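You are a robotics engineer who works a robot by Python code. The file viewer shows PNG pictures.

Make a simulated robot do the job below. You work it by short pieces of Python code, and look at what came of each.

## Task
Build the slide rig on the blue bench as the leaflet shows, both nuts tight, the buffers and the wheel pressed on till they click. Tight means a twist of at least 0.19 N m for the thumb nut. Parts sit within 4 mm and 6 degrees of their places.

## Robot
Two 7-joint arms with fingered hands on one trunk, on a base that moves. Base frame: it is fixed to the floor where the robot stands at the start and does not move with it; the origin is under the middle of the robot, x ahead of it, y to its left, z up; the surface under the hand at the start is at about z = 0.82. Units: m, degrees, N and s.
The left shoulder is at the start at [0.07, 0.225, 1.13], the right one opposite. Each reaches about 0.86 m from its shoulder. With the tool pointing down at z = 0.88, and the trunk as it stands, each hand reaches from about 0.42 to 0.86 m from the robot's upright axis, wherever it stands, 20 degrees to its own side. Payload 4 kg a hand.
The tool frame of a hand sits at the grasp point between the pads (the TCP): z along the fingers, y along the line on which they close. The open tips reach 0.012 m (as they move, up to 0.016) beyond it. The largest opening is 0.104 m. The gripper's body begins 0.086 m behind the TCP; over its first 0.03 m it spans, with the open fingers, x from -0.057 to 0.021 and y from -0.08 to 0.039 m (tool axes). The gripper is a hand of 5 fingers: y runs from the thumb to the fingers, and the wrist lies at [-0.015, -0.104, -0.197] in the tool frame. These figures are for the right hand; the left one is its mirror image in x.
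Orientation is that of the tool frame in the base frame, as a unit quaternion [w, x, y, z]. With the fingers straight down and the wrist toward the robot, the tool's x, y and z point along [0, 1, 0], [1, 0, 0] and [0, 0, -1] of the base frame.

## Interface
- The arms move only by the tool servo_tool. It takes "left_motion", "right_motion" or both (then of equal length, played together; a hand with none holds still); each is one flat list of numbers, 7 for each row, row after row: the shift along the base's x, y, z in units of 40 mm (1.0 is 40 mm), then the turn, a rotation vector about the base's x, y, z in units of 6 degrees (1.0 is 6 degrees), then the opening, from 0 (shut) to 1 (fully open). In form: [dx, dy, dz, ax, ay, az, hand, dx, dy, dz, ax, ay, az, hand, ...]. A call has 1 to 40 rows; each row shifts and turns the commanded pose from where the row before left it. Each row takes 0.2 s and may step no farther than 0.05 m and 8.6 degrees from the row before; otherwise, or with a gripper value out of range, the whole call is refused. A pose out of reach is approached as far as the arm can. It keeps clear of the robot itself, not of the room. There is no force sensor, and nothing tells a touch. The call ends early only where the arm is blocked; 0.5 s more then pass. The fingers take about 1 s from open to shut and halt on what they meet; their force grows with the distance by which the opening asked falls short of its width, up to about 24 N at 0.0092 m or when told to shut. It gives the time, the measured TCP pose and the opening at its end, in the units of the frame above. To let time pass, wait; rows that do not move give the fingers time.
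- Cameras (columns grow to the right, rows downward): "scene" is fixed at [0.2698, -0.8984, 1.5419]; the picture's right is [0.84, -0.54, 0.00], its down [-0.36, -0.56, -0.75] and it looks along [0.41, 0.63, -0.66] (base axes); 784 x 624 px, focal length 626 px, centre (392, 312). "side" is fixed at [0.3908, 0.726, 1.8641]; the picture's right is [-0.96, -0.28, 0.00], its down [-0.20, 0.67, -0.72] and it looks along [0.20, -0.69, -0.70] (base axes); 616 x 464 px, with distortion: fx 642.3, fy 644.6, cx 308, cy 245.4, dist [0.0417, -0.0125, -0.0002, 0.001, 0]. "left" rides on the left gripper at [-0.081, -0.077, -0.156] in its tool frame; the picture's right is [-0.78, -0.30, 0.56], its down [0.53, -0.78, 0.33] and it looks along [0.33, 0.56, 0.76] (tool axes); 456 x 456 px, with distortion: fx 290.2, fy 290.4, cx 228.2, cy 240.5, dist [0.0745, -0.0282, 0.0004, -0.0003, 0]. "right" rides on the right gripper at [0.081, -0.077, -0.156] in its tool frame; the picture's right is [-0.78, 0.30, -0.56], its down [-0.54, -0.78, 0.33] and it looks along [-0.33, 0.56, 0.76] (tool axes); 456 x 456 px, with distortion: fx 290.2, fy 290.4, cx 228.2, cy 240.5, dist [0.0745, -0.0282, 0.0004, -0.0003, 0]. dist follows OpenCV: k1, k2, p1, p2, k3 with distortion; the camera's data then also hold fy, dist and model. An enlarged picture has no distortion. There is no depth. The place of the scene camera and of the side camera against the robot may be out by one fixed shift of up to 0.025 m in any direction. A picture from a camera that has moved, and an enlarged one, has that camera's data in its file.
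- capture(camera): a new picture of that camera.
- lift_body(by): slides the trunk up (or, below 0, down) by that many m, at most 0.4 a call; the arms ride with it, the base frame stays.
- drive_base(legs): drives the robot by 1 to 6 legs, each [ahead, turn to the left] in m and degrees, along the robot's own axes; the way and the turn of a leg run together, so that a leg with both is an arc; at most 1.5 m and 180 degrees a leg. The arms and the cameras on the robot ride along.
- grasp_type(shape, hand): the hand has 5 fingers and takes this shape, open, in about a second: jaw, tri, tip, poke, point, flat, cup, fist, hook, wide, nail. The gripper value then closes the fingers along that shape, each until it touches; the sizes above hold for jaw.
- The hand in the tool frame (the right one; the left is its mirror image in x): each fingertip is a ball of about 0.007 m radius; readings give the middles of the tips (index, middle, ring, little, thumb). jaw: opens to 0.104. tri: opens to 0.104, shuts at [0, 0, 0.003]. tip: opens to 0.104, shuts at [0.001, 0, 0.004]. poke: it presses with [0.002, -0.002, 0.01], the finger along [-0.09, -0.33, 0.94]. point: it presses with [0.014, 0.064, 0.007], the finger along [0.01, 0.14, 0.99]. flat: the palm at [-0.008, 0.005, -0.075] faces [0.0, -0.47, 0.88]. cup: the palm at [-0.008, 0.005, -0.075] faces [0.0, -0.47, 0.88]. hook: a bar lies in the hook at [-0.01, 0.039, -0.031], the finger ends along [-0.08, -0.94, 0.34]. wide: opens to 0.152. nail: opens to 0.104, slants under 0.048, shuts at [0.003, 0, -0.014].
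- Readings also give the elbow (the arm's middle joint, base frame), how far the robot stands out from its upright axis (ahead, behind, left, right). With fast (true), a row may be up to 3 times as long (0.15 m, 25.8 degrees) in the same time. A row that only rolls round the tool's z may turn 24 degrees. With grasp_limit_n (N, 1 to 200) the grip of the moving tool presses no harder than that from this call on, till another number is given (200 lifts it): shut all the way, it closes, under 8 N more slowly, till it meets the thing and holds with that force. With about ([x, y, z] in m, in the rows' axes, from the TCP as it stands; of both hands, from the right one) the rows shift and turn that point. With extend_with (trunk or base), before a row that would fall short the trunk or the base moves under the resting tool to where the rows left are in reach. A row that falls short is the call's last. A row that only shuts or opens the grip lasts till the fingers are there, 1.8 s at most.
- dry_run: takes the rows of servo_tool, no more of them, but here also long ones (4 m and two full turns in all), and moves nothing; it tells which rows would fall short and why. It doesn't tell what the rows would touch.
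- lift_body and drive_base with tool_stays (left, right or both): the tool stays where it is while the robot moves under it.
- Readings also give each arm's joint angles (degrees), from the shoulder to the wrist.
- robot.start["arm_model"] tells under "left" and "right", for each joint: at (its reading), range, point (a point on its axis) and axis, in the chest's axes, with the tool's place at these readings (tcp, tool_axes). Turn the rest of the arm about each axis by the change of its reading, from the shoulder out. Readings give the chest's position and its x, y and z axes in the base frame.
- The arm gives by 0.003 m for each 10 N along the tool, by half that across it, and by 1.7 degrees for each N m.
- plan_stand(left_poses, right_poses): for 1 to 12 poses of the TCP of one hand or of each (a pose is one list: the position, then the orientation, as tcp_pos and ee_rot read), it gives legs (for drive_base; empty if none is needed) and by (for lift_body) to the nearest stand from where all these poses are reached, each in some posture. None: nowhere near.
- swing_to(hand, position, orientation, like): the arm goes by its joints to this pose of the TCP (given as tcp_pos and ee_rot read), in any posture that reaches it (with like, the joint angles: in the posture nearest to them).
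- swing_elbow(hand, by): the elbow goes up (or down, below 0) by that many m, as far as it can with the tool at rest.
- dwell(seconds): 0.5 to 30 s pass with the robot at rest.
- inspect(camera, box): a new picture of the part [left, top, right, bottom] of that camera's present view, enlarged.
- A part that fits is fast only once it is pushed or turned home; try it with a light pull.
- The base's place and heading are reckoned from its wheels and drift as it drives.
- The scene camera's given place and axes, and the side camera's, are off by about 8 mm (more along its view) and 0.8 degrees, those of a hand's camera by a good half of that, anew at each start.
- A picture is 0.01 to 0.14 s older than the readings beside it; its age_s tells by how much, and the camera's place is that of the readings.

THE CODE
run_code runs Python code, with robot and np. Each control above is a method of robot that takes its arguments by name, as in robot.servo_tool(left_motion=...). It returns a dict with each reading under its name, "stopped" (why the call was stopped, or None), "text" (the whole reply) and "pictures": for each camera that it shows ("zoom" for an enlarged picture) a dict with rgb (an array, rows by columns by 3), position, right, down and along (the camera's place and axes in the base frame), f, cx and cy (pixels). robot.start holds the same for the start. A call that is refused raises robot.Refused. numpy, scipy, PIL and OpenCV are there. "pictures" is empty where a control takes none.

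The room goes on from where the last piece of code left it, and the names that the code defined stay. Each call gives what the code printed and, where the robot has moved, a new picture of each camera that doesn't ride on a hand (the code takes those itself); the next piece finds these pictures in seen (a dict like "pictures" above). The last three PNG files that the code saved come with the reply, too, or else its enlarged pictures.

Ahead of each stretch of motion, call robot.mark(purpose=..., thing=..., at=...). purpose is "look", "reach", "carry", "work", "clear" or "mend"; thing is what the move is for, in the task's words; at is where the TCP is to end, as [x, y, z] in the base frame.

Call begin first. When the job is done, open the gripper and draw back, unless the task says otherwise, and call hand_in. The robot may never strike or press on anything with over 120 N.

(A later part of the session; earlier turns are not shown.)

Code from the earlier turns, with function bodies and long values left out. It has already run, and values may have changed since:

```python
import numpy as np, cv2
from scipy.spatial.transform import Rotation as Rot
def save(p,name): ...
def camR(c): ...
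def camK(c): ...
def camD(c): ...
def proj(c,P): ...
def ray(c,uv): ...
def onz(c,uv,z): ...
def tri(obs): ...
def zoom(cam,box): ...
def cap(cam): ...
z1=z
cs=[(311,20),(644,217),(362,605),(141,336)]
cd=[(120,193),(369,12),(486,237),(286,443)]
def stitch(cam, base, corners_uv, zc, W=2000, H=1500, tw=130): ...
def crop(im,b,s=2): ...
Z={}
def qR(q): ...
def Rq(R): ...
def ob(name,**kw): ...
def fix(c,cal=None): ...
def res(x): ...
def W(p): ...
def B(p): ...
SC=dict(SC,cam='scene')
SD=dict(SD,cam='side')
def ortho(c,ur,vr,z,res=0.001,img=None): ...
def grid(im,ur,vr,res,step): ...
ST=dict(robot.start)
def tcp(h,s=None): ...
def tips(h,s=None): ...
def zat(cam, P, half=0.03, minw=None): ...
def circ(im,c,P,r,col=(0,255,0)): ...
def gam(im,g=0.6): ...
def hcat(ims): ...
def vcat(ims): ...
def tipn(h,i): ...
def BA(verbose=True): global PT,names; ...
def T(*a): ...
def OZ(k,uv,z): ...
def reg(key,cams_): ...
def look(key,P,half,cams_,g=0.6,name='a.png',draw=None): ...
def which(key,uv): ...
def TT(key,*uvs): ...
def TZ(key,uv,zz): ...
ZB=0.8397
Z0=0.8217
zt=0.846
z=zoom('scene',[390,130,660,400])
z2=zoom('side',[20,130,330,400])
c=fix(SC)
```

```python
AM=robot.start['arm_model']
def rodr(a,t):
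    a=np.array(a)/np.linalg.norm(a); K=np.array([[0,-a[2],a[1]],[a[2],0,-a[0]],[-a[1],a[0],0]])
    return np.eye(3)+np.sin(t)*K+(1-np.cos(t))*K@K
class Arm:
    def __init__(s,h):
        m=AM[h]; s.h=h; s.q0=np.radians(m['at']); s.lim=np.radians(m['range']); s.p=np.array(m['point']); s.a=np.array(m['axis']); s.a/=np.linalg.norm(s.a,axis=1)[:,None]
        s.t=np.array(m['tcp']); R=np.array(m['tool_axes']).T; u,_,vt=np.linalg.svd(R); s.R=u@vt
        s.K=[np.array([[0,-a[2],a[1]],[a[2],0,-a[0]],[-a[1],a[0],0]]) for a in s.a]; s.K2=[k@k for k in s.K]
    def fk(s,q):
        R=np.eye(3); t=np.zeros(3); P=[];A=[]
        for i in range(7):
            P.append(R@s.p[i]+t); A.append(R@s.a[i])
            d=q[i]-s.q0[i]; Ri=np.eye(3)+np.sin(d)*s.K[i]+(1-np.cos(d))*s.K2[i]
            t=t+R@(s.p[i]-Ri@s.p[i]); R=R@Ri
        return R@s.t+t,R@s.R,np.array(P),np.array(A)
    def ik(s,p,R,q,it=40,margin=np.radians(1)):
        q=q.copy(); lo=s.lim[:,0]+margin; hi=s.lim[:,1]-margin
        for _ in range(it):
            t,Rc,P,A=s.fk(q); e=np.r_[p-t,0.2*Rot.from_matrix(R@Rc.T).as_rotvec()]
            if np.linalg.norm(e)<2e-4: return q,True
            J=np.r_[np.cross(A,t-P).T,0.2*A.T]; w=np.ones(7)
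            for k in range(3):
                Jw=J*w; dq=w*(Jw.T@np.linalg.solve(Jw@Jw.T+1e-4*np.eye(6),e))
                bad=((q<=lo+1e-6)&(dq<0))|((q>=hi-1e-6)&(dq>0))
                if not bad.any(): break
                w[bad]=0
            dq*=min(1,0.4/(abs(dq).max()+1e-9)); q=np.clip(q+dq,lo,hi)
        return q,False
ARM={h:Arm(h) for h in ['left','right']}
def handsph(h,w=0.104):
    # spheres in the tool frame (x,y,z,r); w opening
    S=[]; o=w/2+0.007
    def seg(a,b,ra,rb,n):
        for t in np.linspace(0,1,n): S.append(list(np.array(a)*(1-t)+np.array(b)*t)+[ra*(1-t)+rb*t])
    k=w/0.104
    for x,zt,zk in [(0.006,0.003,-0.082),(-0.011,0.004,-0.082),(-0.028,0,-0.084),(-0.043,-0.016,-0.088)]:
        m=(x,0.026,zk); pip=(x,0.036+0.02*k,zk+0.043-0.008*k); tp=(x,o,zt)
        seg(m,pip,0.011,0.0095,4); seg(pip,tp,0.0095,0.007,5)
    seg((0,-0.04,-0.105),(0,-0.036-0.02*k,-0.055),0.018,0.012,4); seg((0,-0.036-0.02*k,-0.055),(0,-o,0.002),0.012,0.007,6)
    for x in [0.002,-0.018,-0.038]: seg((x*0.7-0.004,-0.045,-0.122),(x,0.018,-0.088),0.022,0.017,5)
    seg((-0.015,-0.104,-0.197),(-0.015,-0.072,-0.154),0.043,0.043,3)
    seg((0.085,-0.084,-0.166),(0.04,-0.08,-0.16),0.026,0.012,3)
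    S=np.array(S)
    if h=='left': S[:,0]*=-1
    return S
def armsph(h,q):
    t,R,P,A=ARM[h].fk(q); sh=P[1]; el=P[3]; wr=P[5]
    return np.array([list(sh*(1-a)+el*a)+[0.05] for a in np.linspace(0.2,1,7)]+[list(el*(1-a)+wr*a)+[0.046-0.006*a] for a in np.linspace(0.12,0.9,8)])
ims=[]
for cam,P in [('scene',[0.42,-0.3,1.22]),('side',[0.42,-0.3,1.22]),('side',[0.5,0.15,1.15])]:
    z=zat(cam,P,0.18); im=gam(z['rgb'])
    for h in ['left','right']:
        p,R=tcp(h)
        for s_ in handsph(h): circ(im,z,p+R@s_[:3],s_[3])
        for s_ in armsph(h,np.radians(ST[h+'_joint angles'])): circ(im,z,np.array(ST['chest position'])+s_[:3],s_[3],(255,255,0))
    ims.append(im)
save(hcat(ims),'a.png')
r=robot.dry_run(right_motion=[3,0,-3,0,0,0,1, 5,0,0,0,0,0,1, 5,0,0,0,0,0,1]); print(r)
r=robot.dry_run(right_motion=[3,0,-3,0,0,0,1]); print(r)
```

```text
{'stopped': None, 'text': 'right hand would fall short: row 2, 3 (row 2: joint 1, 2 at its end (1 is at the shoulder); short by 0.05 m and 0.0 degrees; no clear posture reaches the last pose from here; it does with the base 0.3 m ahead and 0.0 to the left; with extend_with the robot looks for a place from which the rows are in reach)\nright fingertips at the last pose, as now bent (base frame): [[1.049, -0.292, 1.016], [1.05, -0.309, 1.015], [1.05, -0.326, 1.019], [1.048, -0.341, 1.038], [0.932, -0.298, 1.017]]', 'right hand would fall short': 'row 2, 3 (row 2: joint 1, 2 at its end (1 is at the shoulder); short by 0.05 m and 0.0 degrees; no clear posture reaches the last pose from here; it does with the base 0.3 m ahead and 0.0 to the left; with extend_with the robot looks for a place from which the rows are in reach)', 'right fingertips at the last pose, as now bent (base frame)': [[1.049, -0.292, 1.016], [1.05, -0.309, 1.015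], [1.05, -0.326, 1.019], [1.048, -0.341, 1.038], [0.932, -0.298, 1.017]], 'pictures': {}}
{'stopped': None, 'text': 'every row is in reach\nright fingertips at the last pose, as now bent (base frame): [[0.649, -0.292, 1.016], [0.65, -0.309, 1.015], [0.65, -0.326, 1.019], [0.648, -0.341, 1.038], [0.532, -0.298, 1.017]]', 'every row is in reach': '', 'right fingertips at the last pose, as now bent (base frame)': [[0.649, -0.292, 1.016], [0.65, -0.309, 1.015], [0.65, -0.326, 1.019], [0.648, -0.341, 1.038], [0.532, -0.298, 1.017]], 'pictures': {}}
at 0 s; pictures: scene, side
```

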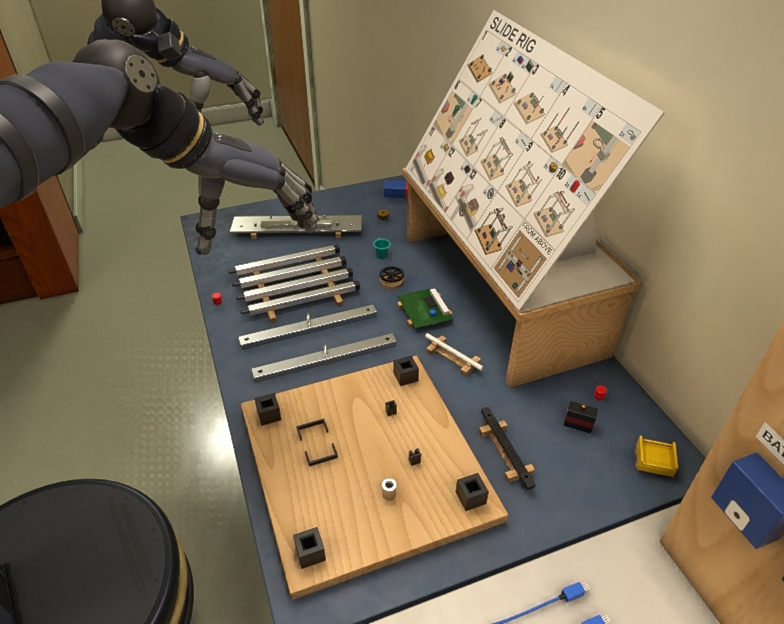

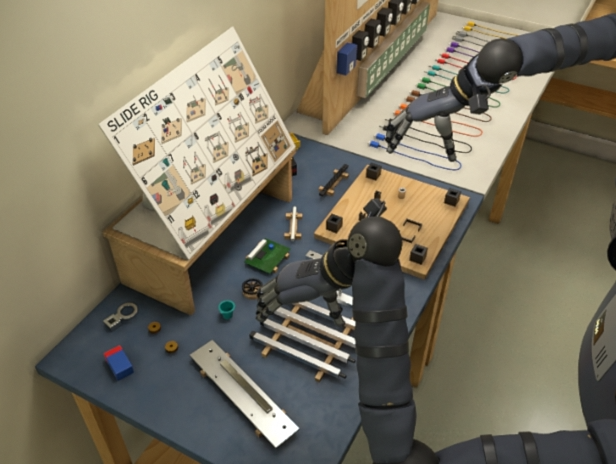

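View /workdir/runs/start0/a.png

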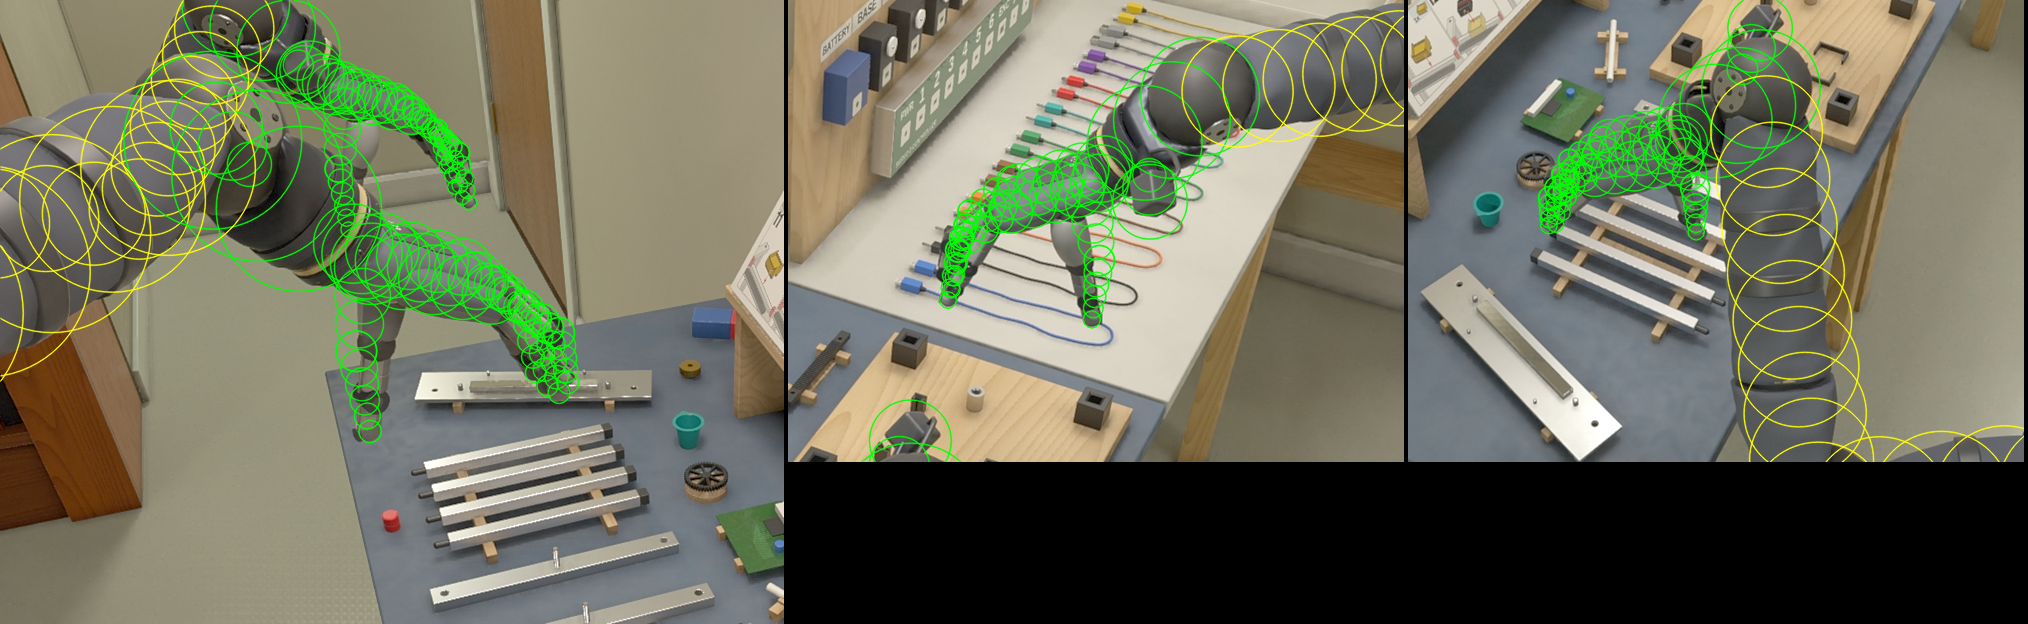

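```python
src=r'''
def Rz(a): return Rot.from_euler('z',a,degrees=True).as_matrix()
def Rax(ax,a): return Rot.from_rotvec(np.array(ax,float)/np.linalg.norm(ax)*np.radians(a)).as_matrix()
RD=np.array([[0,1,0],[1,0,0],[0,0,-1.]])
def ori(yaw,ly=0,lx=0):
    # tool y heading yaw; ly>0: hand body leans to tool +x (about tool y); lx>0: body leans to tool -y (back)
    return Rz(yaw)@RD@Rax([0,1,0],-ly)@Rax([1,0,0],-lx)
ENV={}
def box(name,u0,u1,v0,v1,z0,z1): ENV[name]=(np.array([(u0+u1)/2,(v0+v1)/2,(z0+z1)/2]),np.array([u1-u0,v1-v0,z1-z0])/2,np.eye(3))
def obox(name,c,size,R): ENV[name]=(np.array(c,float),np.array(size,float)/2,R if np.ndim(R)==2 else Rz(R))
def dist_env(S,env,skip=()):
    ks=[k for k in env if k not in skip]
    C=np.array([env[k][0] for k in ks]); H=np.array([env[k][1] for k in ks]); R=np.array([env[k][2] for k in ks])
    d=np.abs(np.einsum('bsi,bij->bsj',S[None,:,:3]-C[:,None],R))-H[:,None]
    D=np.linalg.norm(np.maximum(d,0),axis=2)+np.minimum(d.max(2),0)-S[None,:,3]
    i=np.unravel_index(D.argmin(),D.shape); return D[i],ks[i[0]],i[1]
def handw(h,p,R,w,S=None):
    S=handsph(h,w) if S is None else S
    return np.c_[p+S[:,:3]@R.T,S[:,3]]
def armsph(h,q):
    t,R,P,A=ARM[h].fk(q); sh=P[1]; el=P[3]; wr=P[5]
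    return np.array([list(sh*(1-a)+el*a)+[0.043] for a in np.linspace(0.3,1,7)]+[list(el*(1-a)+wr*a)+[0.041-0.004*a] for a in np.linspace(0.12,0.9,8)])
BODY={'chest':(np.array([0.0,0,-0.2]),np.array([0.15,0.14,0.28]),np.eye(3))}
def evalq(h,q,stand,env,skip=()):
    c=np.array([stand[0],stand[1],stand[3]]); Rs=Rz(stand[2]); S=armsph(h,q)
    t,R,P,A=ARM[h].fk(q)
    db=dist_env(np.r_[S[3:],handw(h,t,R,0.05)[-12:]],BODY)[0]
    de=dist_env(np.c_[c+S[:,:3]@Rs.T,S[:,3]],env,skip)
    m=np.degrees(np.minimum(q-ARM[h].lim[:,0],ARM[h].lim[:,1]-q)).min()
    return m,db,de[0],de[1],c+Rs@P[3]
rng=np.random.default_rng(0)
SEEDS={h:[ARM[h].q0]+[ARM[h].lim[:,0]+rng.uniform(0.1,0.9,7)*(ARM[h].lim[:,1]-ARM[h].lim[:,0]) for _ in range(60)] for h in ARM}
def sols(h,p,R,stand,env=None,n=25,skip=()):
    env=ENV if env is None else env
    c=np.array([stand[0],stand[1],stand[3]]); Rs=Rz(stand[2]); pc=Rs.T@(np.array(p)-c); Rc=Rs.T@R
    wr=pc+Rc@np.array([-0.015 if h=='right' else 0.015,-0.104,-0.197])
    if np.linalg.norm(wr-ARM[h].p[1])>0.642: return []
    out=[]
    for q0 in SEEDS[h][:n]:
        q,ok=ARM[h].ik(pc,Rc,q0,it=30)
        if ok: out.append((q,)+evalq(h,q,stand,env,skip))
    out.sort(key=lambda o:-min(o[1]/20,o[2]/0.04,o[3]/0.03)); return out
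def show(name,h,p,R,stand,w=0.05,env=None,skip=(),n=25):
    env=ENV if env is None else env
    d=dist_env(handw(h,np.array(p),R,w),env,skip); s=sols(h,p,R,stand,env,n)
    txt='%-10s %s hand %.0f %s[%d] | '%(name,h[0],d[0]*1000,d[1],d[2])
    if s: o=s[0]; txt+='n%d q %s lim %.0f body %.0f env %.0f %s elbow %s'%(len(s),np.degrees(o[0]).round().astype(int),o[1],o[2]*1000,o[3]*1000,o[3+1],o[5].round(2))
    else: txt+='NO'
    print(txt); return s
'''
open('plan.py','w').write(src); exec(src)
box('bench',0.44,1.055,-1.45,0.403,0.75,Z0); box('wall',1.055,1.2,-1.5,1.0,0,2)
box('board',0.4655,0.7447,-0.4763,-0.176,Z0,ZB)
SOCK={'NL':(0.4988,-0.214),'FL':(0.7112,-0.2143),'NR':(0.4986,-0.438),'FR':(0.7110,-0.4385)}
for k,(u,v) in SOCK.items(): obox('sock'+k,[u,v,0.8545],[0.03,0.03,0.03],0)
box('shelf',0.848,1.055,-0.279,0.156,0.961,0.984); box('legL',0.863,1.055,0.136,0.154,Z0,0.97); box('legR',0.863,1.055,-0.276,-0.256,Z0,0.97)
obox('leaflet',[0.928,-0.067,1.113],[0.305,0.422,0.008],Rax([0,1,0],-60.4)); box('prop',0.97,1.03,-0.2,0.07,0.98,1.18)
box('panel',0.908,0.935,-1.3,-0.563,Z0,1.5); box('gusset',0.93,1.05,-0.64,-0.563,Z0,1.2); box('panelstuff',0.86,0.91,-1.3,-0.59,0.86,1.3)
box('holder',0.5298,0.5704,-0.319,-0.2524,ZB,0.8485); box('slotL',0.659,0.6727,-0.2755,-0.2655,ZB,0.861); box('slotR',0.659,0.6727,-0.3657,-0.3555,ZB,0.861)
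obox('wsock',[0.6151,-0.396,0.851],[0.018,0.018,0.024],0)
obox('battery',[0.9085,0.324,0.833],[0.06,0.034,0.023],-25.7); obox('pcb',[0.8066,-0.0662,0.8335],[0.07,0.09,0.002],-1.5); obox('conn',[0.834,-0.067,0.838],[0.009,0.065,0.008],-1.5)
obox('tube',[0.8054,-0.1859,0.8373],[0.112,0.007,0.007],-62.9)
for i,v in enumerate([0.145,0.105,0.065,0.025]): box('post%d'%i,0.5025,0.7175,v-0.006,v+0.006,0.8335,0.8455)
obox('bar1',[0.606,-0.037,0.8277],[0.232,0.02,0.012],0); obox('bar2',[0.612,-0.1173,0.8277],[0.232,0.02,0.012],0)
obox('stud1',[0.606,-0.037,0.844],[0.006,0.006,0.022],0); obox('stud2',[0.612,-0.1173,0.844],[0.006,0.006,0.022],0)
obox('deck',[0.663,0.264,0.84],[0.263,0.054,0.012],-19.4)
obox('nutA',[0.8437,0.2441,0.828],[0.024,0.024,0.014],0); obox('nutB',[0.9044,0.2215,0.828],[0.024,0.024,0.014],0)
obox('ring',[0.983,0.23,0.829],[0.07,0.04,0.015],76); obox('cup',[0.794,0.116,0.837],[0.035,0.035,0.03],0); obox('wheel',[0.7837,0.035,0.832],[0.046,0.046,0.021],0)
obox('buf1',[0.471,0.088,0.831],[0.016,0.016,0.018],0); obox('buf2',[0.981,-0.339,0.831],[0.016,0.016,0.018],0)
obox('rack',[0.796,-0.3803,0.836],[0.012,0.14,0.01],-1.2); obox('motor',[0.919,-0.375,0.843],[0.039,0.019,0.043],-42); obox('carr',[0.975,-0.471,0.838],[0.047,0.044,0.032],-35)
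for stand in [(0.22,-0.05,0,1.2),(0.2,-0.1,0,1.2),(0.15,-0.1,0,1.15)]:
    print(stand)
    show('batpick','left',[0.9085,0.324,0.842],ori(-25.7),stand,0.075,skip=['battery'])
    show('batput','left',[0.55,-0.286,0.86],ori(-90),stand,0.065)
    show('pcbpick','left',[0.795,-0.066,0.837],ori(-91.5,-10),stand,0.1,skip=['pcb'])
    show('pcbput','right',[0.662,-0.3155,0.907],ori(0),stand,0.02)
    show('tubepick','right',[0.80,-0.175,0.84],ori(27,10),stand,0.025,skip=['tube'])
    show('tubeput','right',[0.615,-0.396,0.912],ori(-20,-80),stand,0.02)
    show('ringpick','left',[0.9885,0.2524,0.836],ori(-14),stand,0.04,skip=['ring'])
```

```text
(0.22, -0.05, 0, 1.2)
batpick    l hand 9 bench[17] | n15 q [ 58  42 -54  52  80 -52 -28] lim 50 body 187 env 184 bench elbow [0.51 0.38 1.07]
batput     l hand 3 holder[17] | n13 q [ 46  -7 -74  92  48 -71  -5] lim 16 body 45 env 89 post1 elbow [0.53 0.12 0.98]
pcbpick    l hand 4 bench[8] | n10 q [ 70  21 -88  75  94 -46 -50] lim 44 body 145 env 68 shelf elbow [0.59 0.28 1.09]
pcbput     r hand 41 slotR[26] | n18 q [  97   72 -120  134   37  -60   80] lim 10 body 186 env 218 sockNR elbow [ 0.41 -0.58  1.21]
tubepick   r hand 7 bench[8] | n12 q [ 68  39 -89  99  37 -57  45] lim 45 body 181 env 137 sockFL elbow [ 0.54 -0.47  1.1 ]
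tubeput    r hand 14 wsock[35] | n22 q [  51   92 -110  107   59   48   88] lim 37 body 257 env 98 bench elbow [ 0.29 -0.61  1.19]
ringpick   l hand 3 bench[17] | n14 q [  78   22 -107   24  118  -35  -21] lim 22 body 150 env 110 shelf elbow [0.6  0.28 1.13]
(0.2, -0.1, 0, 1.2)
batpick    l hand 9 bench[17] | n15 q [ 61  33 -32  30  71 -59 -48] lim 28 body 170 env 177 deck elbow [0.53 0.29 1.08]
batput     l hand 3 holder[17] | n14 q [  76    3 -101   98   67  -44   12] lim 26 body 89 env 169 sockNL elbow [0.59 0.12 1.11]
pcbpick    l hand 4 bench[8] | n10 q [ 75  25 -96  72 108 -43 -61] lim 48 body 157 env 71 shelf elbow [0.57 0.25 1.12]
pcbput     r hand 41 slotR[26] | n19 q [  92   61 -113  131   37  -66   86] lim 13 body 184 env 217 sockNR elbow [ 0.45 -0.6   1.2 ]
tubepick   r hand 7 bench[8] | n12 q [ 65  29 -84  92  36 -61  42] lim 52 body 160 env 135 sockFL elbow [ 0.54 -0.47  1.08]
tubeput    r hand 14 wsock[35] | n22 q [ -8  87 -47 112  66  40  79] lim 32 body 256 env 96 bench elbow [ 0.28 -0.65  1.17]
ringpick   l hand 3 bench[17] | NO
(0.15, -0.1, 0, 1.15)
batpick    l hand 9 bench[17] | NO
batput     l hand 3 holder[17] | n11 q [  89    2 -105   93   87  -38    2] lim 25 body 114 env 170 sockNL elbow [0.55 0.12 1.14]
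pcbpick    l hand 4 bench[8] | n10 q [ 81  20 -95  59 116 -51 -68] lim 43 body 148 env 72 shelf elbow [0.53 0.22 1.1 ]
pcbput     r hand 41 slotR[26] | n17 q [ 50  53 -51 123  41 -86  56] lim 21 body 208 env 149 sockNR elbow [ 0.39 -0.58  1.02]
tubepick   r hand 7 bench[8] | n11 q [ 73  26 -84  83  46 -60  35] lim 49 body 157 env 133 sockFL elbow [ 0.51 -0.45  1.06]
tubeput    r hand 14 wsock[35] | n22 q [  0  88 -43 113  66  30  86] lim 31 body 256 env 93 bench elbow [ 0.23 -0.65  1.13]
ringpick   l hand 3 bench[17] | NO
at 0 s; pictures: none, as the robot has not moved
```

```python
E2={k:v for k,v in ENV.items() if not(k.startswith('post') or k.startswith('bar') or k.startswith('stud') or k in['deck','battery','pcb','conn','tube','ring','cup','nutA','nutB'])}
_E=ENV; ENV=E2
for k,(u,v) in SOCK.items(): box('P'+k,u-0.006,u+0.006,v-0.006,v+0.006,ZB,1.055)
box('barL',0.489,0.721,-0.224,-0.204,1.04,1.052); box('barR',0.489,0.721,-0.448,-0.428,1.04,1.052)
box('deckR',0.568,0.623,-0.458,-0.194,1.052,1.056); box('rail',0.598,0.612,-0.398,-0.254,1.056,1.064)
for v in [-0.214,-0.438]: obox('nut%.1f'%v,[0.605,v,1.065],[0.024,0.024,0.018],0)
box('pcbR',0.657,0.667,-0.361,-0.27,ZB,0.912); obox('tubeR',[0.615,-0.396,0.9],[0.007,0.007,0.12],0)
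ENV=_E
for stand in [(0.25,-0.1,0,1.3),(0.25,-0.2,0,1.3),(0.22,-0.1,-20,1.3),(0.22,-0.2,0,1.36)]:
    print(stand)
    for y,ly,lx in [(0,0,-15),(0,0,-25)]: show('rack %d %d %d'%(y,ly,lx),'right',[0.796,-0.378,0.84],ori(y,ly,lx),stand,0.03,E2,skip=['rack'])
    for y,ly,lx in [(20,0,0),(40,0,0),(30,0,10)]: show('buf2 %d %d %d'%(y,ly,lx),'right',[0.981,-0.339,0.837],ori(y,ly,lx),stand,0.03,E2,skip=['buf2','motor'])
    for y,ly,lx in [(55,20,0),(-35,0,0),(55,20,10)]: show('carr %d %d %d'%(y,ly,lx),'right',[0.975,-0.471,0.848],ori(y,ly,lx),stand,0.06,E2,skip=['carr'])
    for y,ly,lx in [(48,0,0),(-42,-10,0),(-42,-20,0),(138,20,0)]: show('motor %d %d %d'%(y,ly,lx),'right',[0.919,-0.375,0.848],ori(y,ly,lx),stand,0.055,E2,skip=['motor'])
```

```text
(0.25, -0.1, 0, 1.3)
rack 0 0 -15 r hand 1 barR[61] | n11 q [ 94 -17 146  86 117  31  86] lim 1 body 88 env 23 barR elbow [ 0.64 -0.24  1.31]
rack 0 0 -25 r hand -2 bench[17] | n13 q [  75   43 -110   77   75  -49   43] lim 37 body 193 env 10 PFR elbow [ 0.56 -0.54  1.23]
buf2 20 0 0 r hand -16 leaflet[64] | n15 q [  68   19 -105   28  114  -26  -22] lim 26 body 138 env 29 barR elbow [ 0.61 -0.41  1.18]
buf2 40 0 0 r hand 4 bench[17] | NO
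buf2 30 0 10 r hand 3 bench[45] | n17 q [  72   20 -132   31   12   20   97] lim 15 body 144 env 16 barR elbow [ 0.62 -0.42  1.19]
carr 55 20 0 r hand 8 panel[62] | NO
carr -35 0 0 r hand 15 bench[17] | n20 q [  73   24 -116   34 -113   38 -108] lim 31 body 152 env 36 barR elbow [ 0.61 -0.44  1.2 ]
carr 55 20 10 r hand -9 panelstuff[61] | NO
motor 48 0 0 r hand 15 bench[17] | n15 q [ 78  -2 130  41 110  59  71] lim 17 body 111 env 46 barR elbow [ 0.64 -0.33  1.22]
motor -42 -10 0 r hand -17 leaflet[64] | n20 q [  82   28 -129   68 -133   45  -58] lim 18 body 166 env 37 barR elbow [ 0.61 -0.47  1.25]
motor -42 -20 0 r hand -2 leaflet[64] | n18 q [  78   34 -124   72 -146   40  -47] lim 18 body 177 env 8 PFR elbow [ 0.59 -0.5   1.23]
motor 138 20 0 r hand 9 panel[64] | NO
(0.25, -0.2, 0, 1.3)
rack 0 0 -15 r hand 1 barR[61] | n11 q [  70   37 -104   87   51  -53   68] lim 43 body 179 env -12 barR elbow [ 0.58 -0.61  1.2 ]
rack 0 0 -25 r hand -2 bench[17] | n11 q [  70   34 -101   78   66  -57   54] lim 46 body 171 env 7 PFR elbow [ 0.59 -0.59  1.2 ]
buf2 20 0 0 r hand -16 leaflet[64] | n14 q [  69   11 -107   30   96  -25    2] lim 28 body 120 env 24 PFR elbow [ 0.62 -0.47  1.18]
buf2 40 0 0 r hand 4 bench[17] | NO
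buf2 30 0 10 r hand 3 bench[45] | n16 q [  68   16 -108   37  -57   13  148] lim 24 body 132 env 11 barR elbow [ 0.62 -0.5   1.17]
carr 55 20 0 r hand 8 panel[62] | n17 q [ 49  19 -29  38  60 -46 -73] lim 36 body 126 env 30 panelstuff elbow [ 0.57 -0.52  1.1 ]
carr -35 0 0 r hand 15 bench[17] | n21 q [  77   15 -129   39 -110   42  -92] lim 18 body 136 env 47 barR elbow [ 0.63 -0.49  1.22]
carr 55 20 10 r hand -9 panelstuff[61] | n18 q [ 65  -5  99  35 154  60  53] lim 10 body 96 env 15 barR elbow [ 0.62 -0.42  1.16]
motor 48 0 0 r hand 15 bench[17] | n14 q [ 62  27 -84  49 -80  37 140] lim 32 body 153 env 36 barR elbow [ 0.59 -0.56  1.16]
motor -42 -10 0 r hand -17 leaflet[64] | n19 q [  80   18 -125   66 -132   53  -55] lim 22 body 143 env 28 barR elbow [ 0.63 -0.51  1.23]
motor -42 -20 0 r hand -2 leaflet[64] | n16 q [  25   -5   -4   71  160   59 -122] lim 4 body 26 env -6 deckR elbow [ 0.48 -0.39  1.01]
motor 138 20 0 r hand 9 panel[64] | NO
(0.22, -0.1, -20, 1.3)
rack 0 0 -15 r hand 1 barR[61] | n13 q [  86    1 -146   52  115  -26   28] lim 1 body 114 env 2 barR elbow [ 0.52 -0.44  1.26]
rack 0 0 -25 r hand -2 bench[17] | n12 q [ 69   2 -99  33  83 -56  14] lim 25 body 102 env 7 barR elbow [ 0.5  -0.44  1.18]
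buf2 20 0 0 r hand -16 leaflet[64] | NO
buf2 40 0 0 r hand 4 bench[17] | NO
buf2 30 0 10 r hand 3 bench[45] | NO
carr 55 20 0 r hand 8 panel[62] | NO
carr -35 0 0 r hand 15 bench[17] | NO
carr 55 20 10 r hand -9 panelstuff[61] | NO
motor 48 0 0 r hand 15 bench[17] | NO
motor -42 -10 0 r hand -17 leaflet[64] | NO
motor -42 -20 0 r hand -2 leaflet[64] | n17 q [  67   -8 -116   16   71  -28   80] lim 14 body 77 env 7 rail elbow [ 0.51 -0.37  1.17]
motor 138 20 0 r hand 9 panel[64] | NO
(0.22, -0.2, 0, 1.36)
rack 0 0 -15 r hand 1 barR[61] | n12 q [  84   17 -146   70   69  -24   82] lim 1 body 144 env 3 barR elbow [ 0.61 -0.51  1.31]
rack 0 0 -25 r hand -2 bench[17] | n15 q [ 63  25 -99  58  69 -52  44] lim 48 body 147 env 9 PFR elbow [ 0.56 -0.55  1.22]
buf2 20 0 0 r hand -16 leaflet[64] | NO
buf2 40 0 0 r hand 4 bench[17] | NO
buf2 30 0 10 r hand 3 bench[45] | NO
carr 55 20 0 r hand 8 panel[62] | NO
carr -35 0 0 r hand 15 bench[17] | NO
carr 55 20 10 r hand -9 panelstuff[61] | NO
motor 48 0 0 r hand 15 bench[17] | NO
motor -42 -10 0 r hand -17 leaflet[64] | n18 q [  68    9 -121   40 -129   44  -66] lim 26 body 114 env 33 barR elbow [ 0.59 -0.46  1.23]
motor -42 -20 0 r hand -2 leaflet[64] | n16 q [  65   16 -112   48 -146   41  -54] lim 18 body 128 env 3 PFR elbow [ 0.58 -0.5   1.22]
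motor 138 20 0 r hand 9 panel[64] | NO
at 0 s; pictures: none, as the robot has not moved
```

```python
E3={k:v for k,v in E2.items() if k not in['barL','barR','deckR','rail','nut-0.2','nut-0.4']}
for stand in [(0.25,-0.1,0,1.25),(0.25,-0.1,-30,1.3),(0.1,-0.1,0,1.3),(0.1,-0.1,-25,1.3)]:
    print(stand)
    show('ring180 lo','left',[0.4986,-0.438,0.88],ori(180,32),stand,0.025,E3,skip=['PNR','sockNR'])
    show('ring180 hi','left',[0.4986,-0.438,1.08],ori(180,32),stand,0.025,E3,skip=['PNR'])
    show('ring0 lo','left',[0.4986,-0.40,0.886],ori(0),stand,0.04,E3)
    show('ringR lo','right',[0.4986,-0.438,0.88],ori(0,-40),stand,0.025,E3,skip=['PNR','sockNR'])
    show('ringR150','right',[0.4986,-0.40,0.886],ori(160),stand,0.04,E3)
    show('barL','left',[0.605,-0.214,1.05],ori(-90),stand,0.02,E3)
    show('deck','left',[0.597,-0.326,1.06],ori(0),stand,0.054,E3)
    for y in [-150,-60,30]: show('nutR %d'%y,'left',[0.605,-0.438,1.07],ori(y),stand,0.024,E3)
```

```text
(0.25, -0.1, 0, 1.25)
ring180 lo l hand 18 board[26] | NO
ring180 hi l hand 148 tubeR[45] | NO
ring0 lo   l hand 13 PNR[49] | NO
ringR lo   r hand 15 board[26] | n20 q [-24 108 -57 122  70  39  40] lim 22 body 214 env 135 PNR elbow [ 0.36 -0.64  1.32]
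ringR150   r hand 9 PNR[48] | n19 q [ 54  75 -84 123 -79  86  64] lim 21 body 134 env 41 PNR elbow [ 0.41 -0.64  1.19]
barL       l hand 52 PFL[35] | n14 q [ 59   9 -61 114  68 -85   1] lim 30 body 94 env 196 PFL elbow [0.61 0.16 1.09]
deck       l hand 92 PFL[33] | NO
nutR -150  l hand 71 PNR[6] | NO
nutR -60   l hand 55 PFR[35] | NO
nutR 30    l hand 71 PFR[6] | NO
(0.25, -0.1, -30, 1.3)
ring180 lo l hand 18 board[26] | NO
ring180 hi l hand 148 tubeR[45] | NO
ring0 lo   l hand 13 PNR[49] | n10 q [  59  -15 -105   86   34 -109  134] lim 6 body 53 env 30 PNL elbow [ 0.6  -0.16  1.13]
ringR lo   r hand 15 board[26] | n17 q [  2  52 -29 105  92 -45  -9] lim 39 body 185 env 146 PNR elbow [ 0.09 -0.56  1.09]
ringR150   r hand 9 PNR[48] | n4 q [  74   28 -107   94  -75   87   54] lim 28 body 162 env 38 PNR elbow [ 0.38 -0.59  1.21]
barL       l hand 52 PFL[35] | n16 q [ 41  45 -49 138  59 -79  15] lim 6 body 73 env 175 leaflet elbow [0.68 0.17 1.13]
deck       l hand 92 PFL[33] | n6 q [ 116   -3 -118  115 -100   84  -34] lim 20 body 87 env 194 PNL elbow [ 0.66 -0.12  1.43]
nutR -150  l hand 71 PNR[6] | n8 q [ 78   6 -78  73 107 -75 -57] lim 29 body 118 env 154 PFL elbow [ 0.71 -0.09  1.24]
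nutR -60   l hand 55 PFR[35] | n12 q [ 82  10 -88 104  49 -77  67] lim 33 body 127 env 173 PFL elbow [ 0.72 -0.07  1.26]
nutR 30    l hand 71 PFR[6] | n6 q [  96  -18 -102   71 -100  110  -34] lim 5 body 77 env 181 PNR elbow [ 0.63 -0.2   1.33]
(0.1, -0.1, 0, 1.3)
ring180 lo l hand 18 board[26] | NO
ring180 hi l hand 148 tubeR[45] | NO
ring0 lo   l hand 13 PNR[49] | NO
ringR lo   r hand 15 board[26] | n18 q [ 45  84 -97 101  23  15  92] lim 43 body 254 env 145 PNR elbow [ 0.21 -0.65  1.26]
ringR150   r hand 9 PNR[48] | n11 q [  83   50 -119   87  -61   78   46] lim 28 body 207 env 47 PNR elbow [ 0.39 -0.57  1.26]
barL       l hand 52 PFL[35] | n10 q [ 75  11 -78  82  88 -62 -25] lim 34 body 127 env 211 PFL elbow [0.49 0.17 1.22]
deck       l hand 92 PFL[33] | n13 q [  85  -19  -93   71 -131   88  -88] lim 4 body 75 env 169 PNL elbow [ 0.47 -0.    1.27]
nutR -150  l hand 71 PNR[6] | NO
nutR -60   l hand 55 PFR[35] | NO
nutR 30    l hand 71 PFR[6] | NO
(0.1, -0.1, -25, 1.3)
ring180 lo l hand 18 board[26] | NO
ring180 hi l hand 148 tubeR[45] | NO
ring0 lo   l hand 13 PNR[49] | n12 q [  66   -7 -102   77   35  -93  118] lim 16 body 78 env 44 PNL elbow [ 0.5  -0.1   1.16]
ringR lo   r hand 15 board[26] | n18 q [ 19  35 -29  87  82 -55  -5] lim 57 body 160 env 145 PNR elbow [ 0.09 -0.54  1.04]
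ringR150   r hand 9 PNR[48] | n4 q [  77   11 -111   57  -64   93   37] lim 22 body 127 env 33 PNR elbow [ 0.34 -0.51  1.22]
barL       l hand 52 PFL[35] | n12 q [ 50  41 -47 108  73 -75 -13] lim 36 body 181 env 203 PFL elbow [0.53 0.17 1.14]
deck       l hand 92 PFL[33] | n11 q [ 105    9 -115   97 -113   81  -62] lim 32 body 123 env 186 PNL elbow [ 0.56 -0.03  1.38]
nutR -150  l hand 71 PNR[6] | NO
nutR -60   l hand 55 PFR[35] | n14 q [ 80  10 -82  80  57 -64  38] lim 33 body 127 env 174 PNL elbow [ 0.57 -0.03  1.25]
nutR 30    l hand 71 PFR[6] | n9 q [  87  -19  -92   45 -124  105  -64] lim 4 body 76 env 176 PNR elbow [ 0.48 -0.17  1.28]
at 0 s; pictures: none, as the robot has not moved
```

```python
# fast ideal shoulder-elbow-wrist solver (all elbow places at once), for planning only
def ideal(h):
    A=ARM[h]; t,R,P,Ax=A.fk(np.zeros(7)); return t,R,P,Ax
for h in ARM:
    t,R,P,Ax=ideal(h); print(h,t,R.round(3),P.round(4),Ax.round(3),sep='\n')
```

```text
left
[ 0.0345  0.2101 -0.8604]
[[-0.     0.799 -0.602]
 [ 1.     0.    -0.   ]
 [-0.    -0.602 -0.799]]
[[ 0.0698  0.1551  0.0001]
 [ 0.0698  0.2251  0.0001]
 [ 0.0698  0.2251 -0.0989]
 [ 0.0898  0.2251 -0.3299]
 [ 0.0698  0.2251 -0.4291]
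 [ 0.0698  0.2251 -0.64  ]
 [ 0.0698  0.2251 -0.6951]]
[[ 0. -1.  0.]
 [ 1.  0.  0.]
 [-0.  0.  1.]
 [-0. -1.  0.]
 [-0.  0.  1.]
 [ 0. -1.  0.]
 [-0.  0.  1.]]
right
[ 0.0347 -0.2099 -0.8603]
[[-0.     0.799 -0.602]
 [ 1.     0.    -0.   ]
 [-0.    -0.602 -0.799]]
[[ 0.0698 -0.1549  0.0001]
 [ 0.0698 -0.2249  0.0001]
 [ 0.0699 -0.225  -0.0989]
 [ 0.0899 -0.2249 -0.33  ]
 [ 0.0699 -0.2249 -0.4292]
 [ 0.07   -0.2249 -0.6399]
 [ 0.07   -0.2249 -0.6949]]
[[ 0. -1.  0.]
 [-1. -0. -0.]
 [ 0. -0. -1.]
 [ 0. -1.  0.]
 [ 0. -0. -1.]
 [ 0. -1.  0.]
 [ 0. -0. -1.]]
at 0 s; pictures: none, as the robot has not moved
```

```python
src=r'''
RT0=np.array([[0,0.7987,-0.6017],[1,0,0],[0,-0.6017,-0.7987]])
PSI=np.radians(np.arange(-180,180,5.))
def aik(h,pc,Rc,psi=PSI):
    # chest frame; returns q (n,2,7), elbow (n,3), wrist, shoulder
    sg=1 if h=='left' else -1
    S=np.array([0.0698,0.225*sg,0]); Rh=Rc@RT0.T; wr=pc-Rh@np.array([-0.0352,-0.015*sg,-0.2204])
    d=wr-S; L=np.linalg.norm(d); a=np.hypot(0.02,0.33); b=np.hypot(0.02,0.31)
    c=(L*L-a*a-b*b)/(2*a*b)
    if c>1 or c<-1: return None
    q4=np.arccos(c)+np.arctan2(0.02,0.33)+np.arctan2(0.02,0.31)
    R4=Rax([0,1,0],-np.degrees(q4)); d0=np.array([0.02,0,-0.33])+R4@np.array([-0.02,0,-0.31]); d0/=np.linalg.norm(d0)
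    n=d/L; e1=np.array([0,0,-1.])+n*n[2]; e1/=np.linalg.norm(e1); e2=np.cross(n,e1)*sg
    k=np.cos(psi)[:,None]*e1-np.sin(psi)[:,None]*e2*(-1)   # elbow direction: 0 down, +90 outward
    if e2[1]*sg<0 and False: pass
    k0=np.array([0.02,0,-0.33]); k0=k0-d0*(k0@d0); k0/=np.linalg.norm(k0)
    F0=np.c_[d0,k0,np.cross(d0,k0)]
    F=np.stack([np.tile(n,(len(psi),1)),k,np.cross(n,k)],2)
    Ru=F@F0.T; el=S+Ru@np.array([0.02,0,-0.33])
    E=Rot.from_matrix(Ru).as_euler('YXZ'); Rw=np.transpose(Ru@R4,(0,2,1))@Rh
    import warnings
    with warnings.catch_warnings():
        warnings.simplefilter('ignore'); G=Rot.from_matrix(Rw).as_euler('ZYZ')
    wrap=lambda x:(x+np.pi)%(2*np.pi)-np.pi
    out=[]
    for sb in [0,1]:
        e=E if sb==0 else np.c_[wrap(E[:,0]+np.pi),wrap(np.pi-E[:,1]),wrap(E[:,2]+np.pi)]
        for wb in [0,1]:
            g=G if wb==1 else np.c_[wrap(G[:,0]+np.pi),-G[:,1],wrap(G[:,2]+np.pi)]
            out.append(np.c_[-e[:,0],sg*e[:,1],sg*e[:,2],np.full(len(psi),q4),sg*g[:,0],-g[:,1],sg*g[:,2]])
    return np.stack(out,1),el,wr,S
def distm(S,env,skip=()):
    ks=[k for k in env if k not in skip]
    C=np.array([env[k][0] for k in ks]); H=np.array([env[k][1] for k in ks]); R=np.array([env[k][2] for k in ks])
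    d=np.abs((S[None,:,:3]-C[:,None])@R)-H[:,None]
    D=np.linalg.norm(np.maximum(d,0),axis=2)+np.minimum(d.max(2),0)-S[None,:,3]
    return D.min(0),np.array(ks)[D.argmin(0)]
def scan(h,p,R,stand,env=None,psi=PSI):
    env=ENV if env is None else env
    c=np.array([stand[0],stand[1],stand[3]]); Rs=Rz(stand[2]); pc=Rs.T@(np.array(p)-c); Rc=Rs.T@R
    r=aik(h,pc,Rc,psi)
    if r is None: return None
    q,el,wr,S=r; lim=ARM[h].lim
    m=np.degrees(np.minimum(q-lim[:,0],lim[:,1]-q).min(2))
    al=np.linspace(0.55,1,4); be=np.linspace(0.1,1,8)
    P=np.concatenate([S+(el[:,None]-S)*al[None,:,None],el[:,None]+(wr-el[:,None])*be[None,:,None]],1); n=P.shape[1]; P=P.reshape(-1,3)
    rad=np.full(len(P),0.04)
    db=distm(np.c_[P,rad],BODY)[0].reshape(-1,n).min(1)
    de,nm=distm(np.c_[c+P@Rs.T,rad],env); de=de.reshape(-1,n); nm=nm.reshape(-1,n)[np.arange(len(de)),de.argmin(1)]; de=de.min(1)
    return dict(q=q,m=m,db=db,de=de,nm=nm,el=c+el@Rs.T,psi=np.degrees(psi))
def score(h,p,R,stand,env=None):
    s=scan(h,p,R,stand,env,PSI[::2])
    if s is None: return -9
    return np.minimum(np.minimum(s['m'].max(1)/20,s['db']/0.05),s['de']/0.04).max()
def show(name,h,p,R,stand,w=0.05,env=None,skip=()):
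    env=ENV if env is None else env
    d=dist_env(handw(h,np.array(p),R,w),env,skip); s=scan(h,p,R,stand,env)
    txt='%-10s %s hand %.0f %s[%d] | '%(name,h[0],d[0]*1000,d[1],d[2])
    if s is None: print(txt+'far'); return
    for b in range(4):
        sc=np.minimum(np.minimum(s['m'][:,b]/20,s['db']/0.05),s['de']/0.04); i=sc.argmax(); ok=s['psi'][sc>0.2]
        if len(ok): txt+='\n      b%d psi %d..%d best %d q %s lim %.0f body %.0f env %.0f %s el %s'%(b,ok.min(),ok.max(),s['psi'][i],np.degrees(s['q'][i,b]).round().astype(int),s['m'][i,b],s['db'][i]*1000,s['de'][i]*1000,s['nm'][i],s['el'][i].round(2))
    print(txt)
'''
open('plan2.py','w').write(src); exec(src)
for h in ARM:
    A=ARM[h]; q,el,wr,S=aik(h,A.t,A.R); d=abs(q-A.q0).max(2); i=np.unravel_index(d.argmin(),d.shape); print(h,i,np.degrees(PSI[i[0]]),np.degrees(q[i]),np.degrees(A.q0),el[i[0]])
```

```text
left (np.int64(45), np.int64(1)) 45.0 [  74.1152   16.9487  -39.0103   97.6483   38.1687 -114.911    44.4966] [  73.84   16.6   -38.55   97.62   37.62 -115.17   44.1 ] [ 0.3812  0.3092 -0.0725]
right (np.int64(59), np.int64(3)) 115.0 [ -4.8282 127.3287  25.1326 116.3744 106.8958 -58.9199  42.9443] [ -5.88 126.05  26.92 116.36 105.81 -60.34  43.41] [ 0.1053 -0.4823  0.2046]
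at 0 s; pictures: none, as the robot has not moved
```

```python
import warnings; warnings.simplefilter('ignore')
EB={k:ENV[k] for k in ['bench','wall','shelf','leaflet','board']}
EP=dict(EB,**{k:E3[k] for k in ['PNL','PFL','PNR','PFR']})
POS=[('bat','left',[0.9085,0.324,0.842],ori(-25.7),EB),('batput','left',[0.55,-0.286,0.86],ori(-90),EB),
('pcb','left',[0.795,-0.066,0.837],ori(-91.5,-10),EB),('pcbput','right',[0.662,-0.3155,0.907],ori(0),EB),
('tube','right',[0.80,-0.175,0.84],ori(27,10),EB),('tubeput','right',[0.615,-0.396,0.912],ori(-20,-80),EB),
('postR','right',[0.6,0.065,0.842],ori(90,20),EB),('postL','left',[0.6,0.105,0.842],ori(-90,-20),EB),
('FRr','right',[0.711,-0.438,0.97],ori(0,-70),EB),('NRr','right',[0.499,-0.438,0.97],ori(0,-70),EB),
('FLl','left',[0.711,-0.214,0.97],ori(0,70),EB),('NLl','left',[0.499,-0.214,0.97],ori(0,70),EB),('NLr','right',[0.499,-0.214,0.97],ori(0,-70),EB),
('ring','left',[0.9885,0.2524,0.836],ori(-14),EB),('ring0','left',[0.4986,-0.40,0.886],ori(0),EP),('ring180','left',[0.4986,-0.438,0.88],ori(180,32),EP),
('ringR','right',[0.4986,-0.40,0.886],ori(160),EP),
('cup','left',[0.794,0.116,0.85],ori(-80,-8),EB),('cupR','right',[0.794,0.116,0.85],ori(80,8),EB),('barRl','left',[0.605,-0.438,1.05],ori(-90),EP),('barRr','right',[0.605,-0.438,1.05],ori(90),EP),('bar2r','right',[0.61,-0.117,0.83],ori(90),EP),
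('deckp','left',[0.663,0.264,0.84],ori(-109),EP),('deck','left',[0.597,-0.326,1.06],ori(0),EP),('nutR-150','left',[0.605,-0.438,1.07],ori(-150),EP),('nutR0','left',[0.605,-0.438,1.07],ori(0),EP)]
print(' '*24+' '.join('%7s'%p[0][:7] for p in POS))
np.set_printoptions(linewidth=250)
for st in [(0.25,-0.1,0,1.22),(0.25,-0.1,-15,1.22),(0.22,-0.1,-25,1.22),(0.2,-0.05,-15,1.22),(0.2,-0.1,-35,1.25),(0.2,-0.2,-15,1.22),(0.15,-0.15,-25,1.2),(0.25,-0.2,0,1.2),(0.1,-0.2,-10,1.25)]:
    print('%-24s'%str(st)+' '.join('%7.1f'%score(h,p,R,st,e) for _,h,p,R,e in POS))
```

```text
bat  batput     pcb  pcbput    tube tubeput   postR   postL     FRr     NRr     FLl     NLl     NLr    ring   ring0 ring180   ringR     cup    cupR   barRl   barRr   bar2r   deckp    deck nutR-15   nutR0
(0.25, -0.1, 0, 1.22)       2.5     1.3     1.1     0.3     2.1     1.5     1.5     0.7     2.4     1.4     1.5    -0.9    -0.1     1.6    -0.7    -9.0     0.9     2.0     0.7    -0.0     1.4     1.0     2.1    -0.0    -9.0    -1.0
(0.25, -0.1, -15, 1.22)     3.2     1.4     1.1     0.8     1.8     1.7     0.8     0.4     2.6     1.4     0.9    -1.4     0.1     2.6    -0.3    -9.0     1.2     2.0    -0.8     0.9     1.9     1.0     2.4     0.7     0.3    -0.2
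(0.22, -0.1, -25, 1.22)     3.0     1.2     1.1     1.6     0.9     1.7     0.3     0.5     2.4     1.8     0.8    -0.7     0.6     2.6     0.3    -9.0     1.0     2.0    -9.0     1.6     2.1     1.0     2.3     1.2     1.1     0.5
(0.2, -0.05, -15, 1.22)     2.9     1.8     1.1     1.4     1.9     1.7     1.2     0.6     2.3     2.1     1.5    -0.2     0.6     2.0    -0.4    -9.0     0.9     2.0    -9.0     0.5     1.8     1.0     2.6     0.5    -9.0    -0.6
(0.2, -0.1, -35, 1.25)      2.6     1.1     1.1     1.9    -0.1     1.7    -0.2     0.8     1.8     2.4     0.9    -0.1     1.2     2.3     0.7    -9.0     1.1     2.0    -9.0     2.2     1.9     0.7     2.2     1.3     1.9     1.1
(0.2, -0.2, -15, 1.22)     -9.0     1.1     1.1     1.5     0.7     1.6    -0.1     1.2     2.7     1.0     1.1    -0.3     0.3    -9.0     0.4    -9.0     1.3     2.0    -9.0     1.9     2.0     1.0     1.8     1.2     1.2     0.8
(0.15, -0.15, -25, 1.2)    -9.0     1.2     1.1     1.9    -0.1     1.7    -0.4     1.1     2.3     1.8     1.1    -0.3     0.9    -9.0     0.8    -9.0     1.0     2.0    -9.0     2.1     2.0     0.6     2.1     1.5     1.4     1.1
(0.25, -0.2, 0, 1.2)        1.0     1.2     1.1     0.4     2.0     0.8     0.6     1.0     1.6     0.4     1.0    -0.4    -0.4    -9.0    -0.3    -9.0     0.7     2.0    -9.0     0.9     0.9     1.0     1.7     0.8     0.2    -0.1
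(0.1, -0.2, -10, 1.25)     -9.0     2.3     1.1     2.3    -9.0     1.7    -0.3     2.3     2.5     1.7     2.4     0.6     1.1    -9.0     0.8    -9.0     1.1     1.5    -9.0     1.4     2.2     0.9    -9.0     1.6    -9.0     0.7
at 0 s; pictures: none, as the robot has not moved
```

```python
def line(im,c,a,b,col=(0,255,0)):
    uv=proj(fix(c),W(np.linspace(a,b,6)))
    cv2.polylines(im,[(uv*16).astype(np.int32)],False,col,1,cv2.LINE_AA,4)
def wbox(im,c,cen,size,R,col=(0,255,0),hide=True):
    R=R if np.ndim(R)==2 else Rz(R); cen=np.array(cen,float); h=np.array(size)/2
    eye=(B(fix(c)['position'])-cen)@R
    for a in range(3):
        b,d=(a+1)%3,(a+2)%3
        for sb in [-1,1]:
            for sd in [-1,1]:
                if hide and not(eye[b]*sb>h[b] or eye[d]*sd>h[d]): continue
                p=np.zeros(3); p[b]=sb*h[b]; p[d]=sd*h[d]; q=p.copy(); p[a]=-h[a]; q[a]=h[a]
                line(im,c,cen+R@p,cen+R@q,col)
def wcirc(im,c,cen,r,n=(0,0,1),col=(0,255,0)):
    n=np.array(n,float); n/=np.linalg.norm(n); a=np.cross(n,[0.3,0.5,0.1]); a/=np.linalg.norm(a); b=np.cross(n,a); t=np.linspace(0,2*np.pi,40)
    uv=proj(fix(c),W(np.array(cen)+r*(np.cos(t)[:,None]*a+np.sin(t)[:,None]*b)))
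    cv2.polylines(im,[(uv*16).astype(np.int32)],False,col,1,cv2.LINE_AA,4)
for uv in [(271,241),(416,196),(338,447),(489,399)]: print(OZ('hold_scene',uv,0.8487))
for uv in [(101,247),(191,122),(362,264),(282,390)]: print(OZ('hold_right',uv,0.8487))
def dr(im,z): wbox(im,z,[0.9085,0.3242,0.8332],[0.06,0.034,0.023],-25.7)
look('bat',[0.9085,0.324,0.835],0.03,['side','left','scene'],draw=dr)
```

```text
[ 0.5325 -0.2556  0.8487]
[ 0.568  -0.2548  0.8487]
[ 0.5319 -0.3167  0.8487]
[ 0.5671 -0.3163  0.8487]
[ 0.5308 -0.2553  0.8487]
[ 0.567  -0.2554  0.8487]
[ 0.5678 -0.3155  0.8487]
[ 0.5317 -0.3148  0.8487]
at 0 s; pictures: a.png
```

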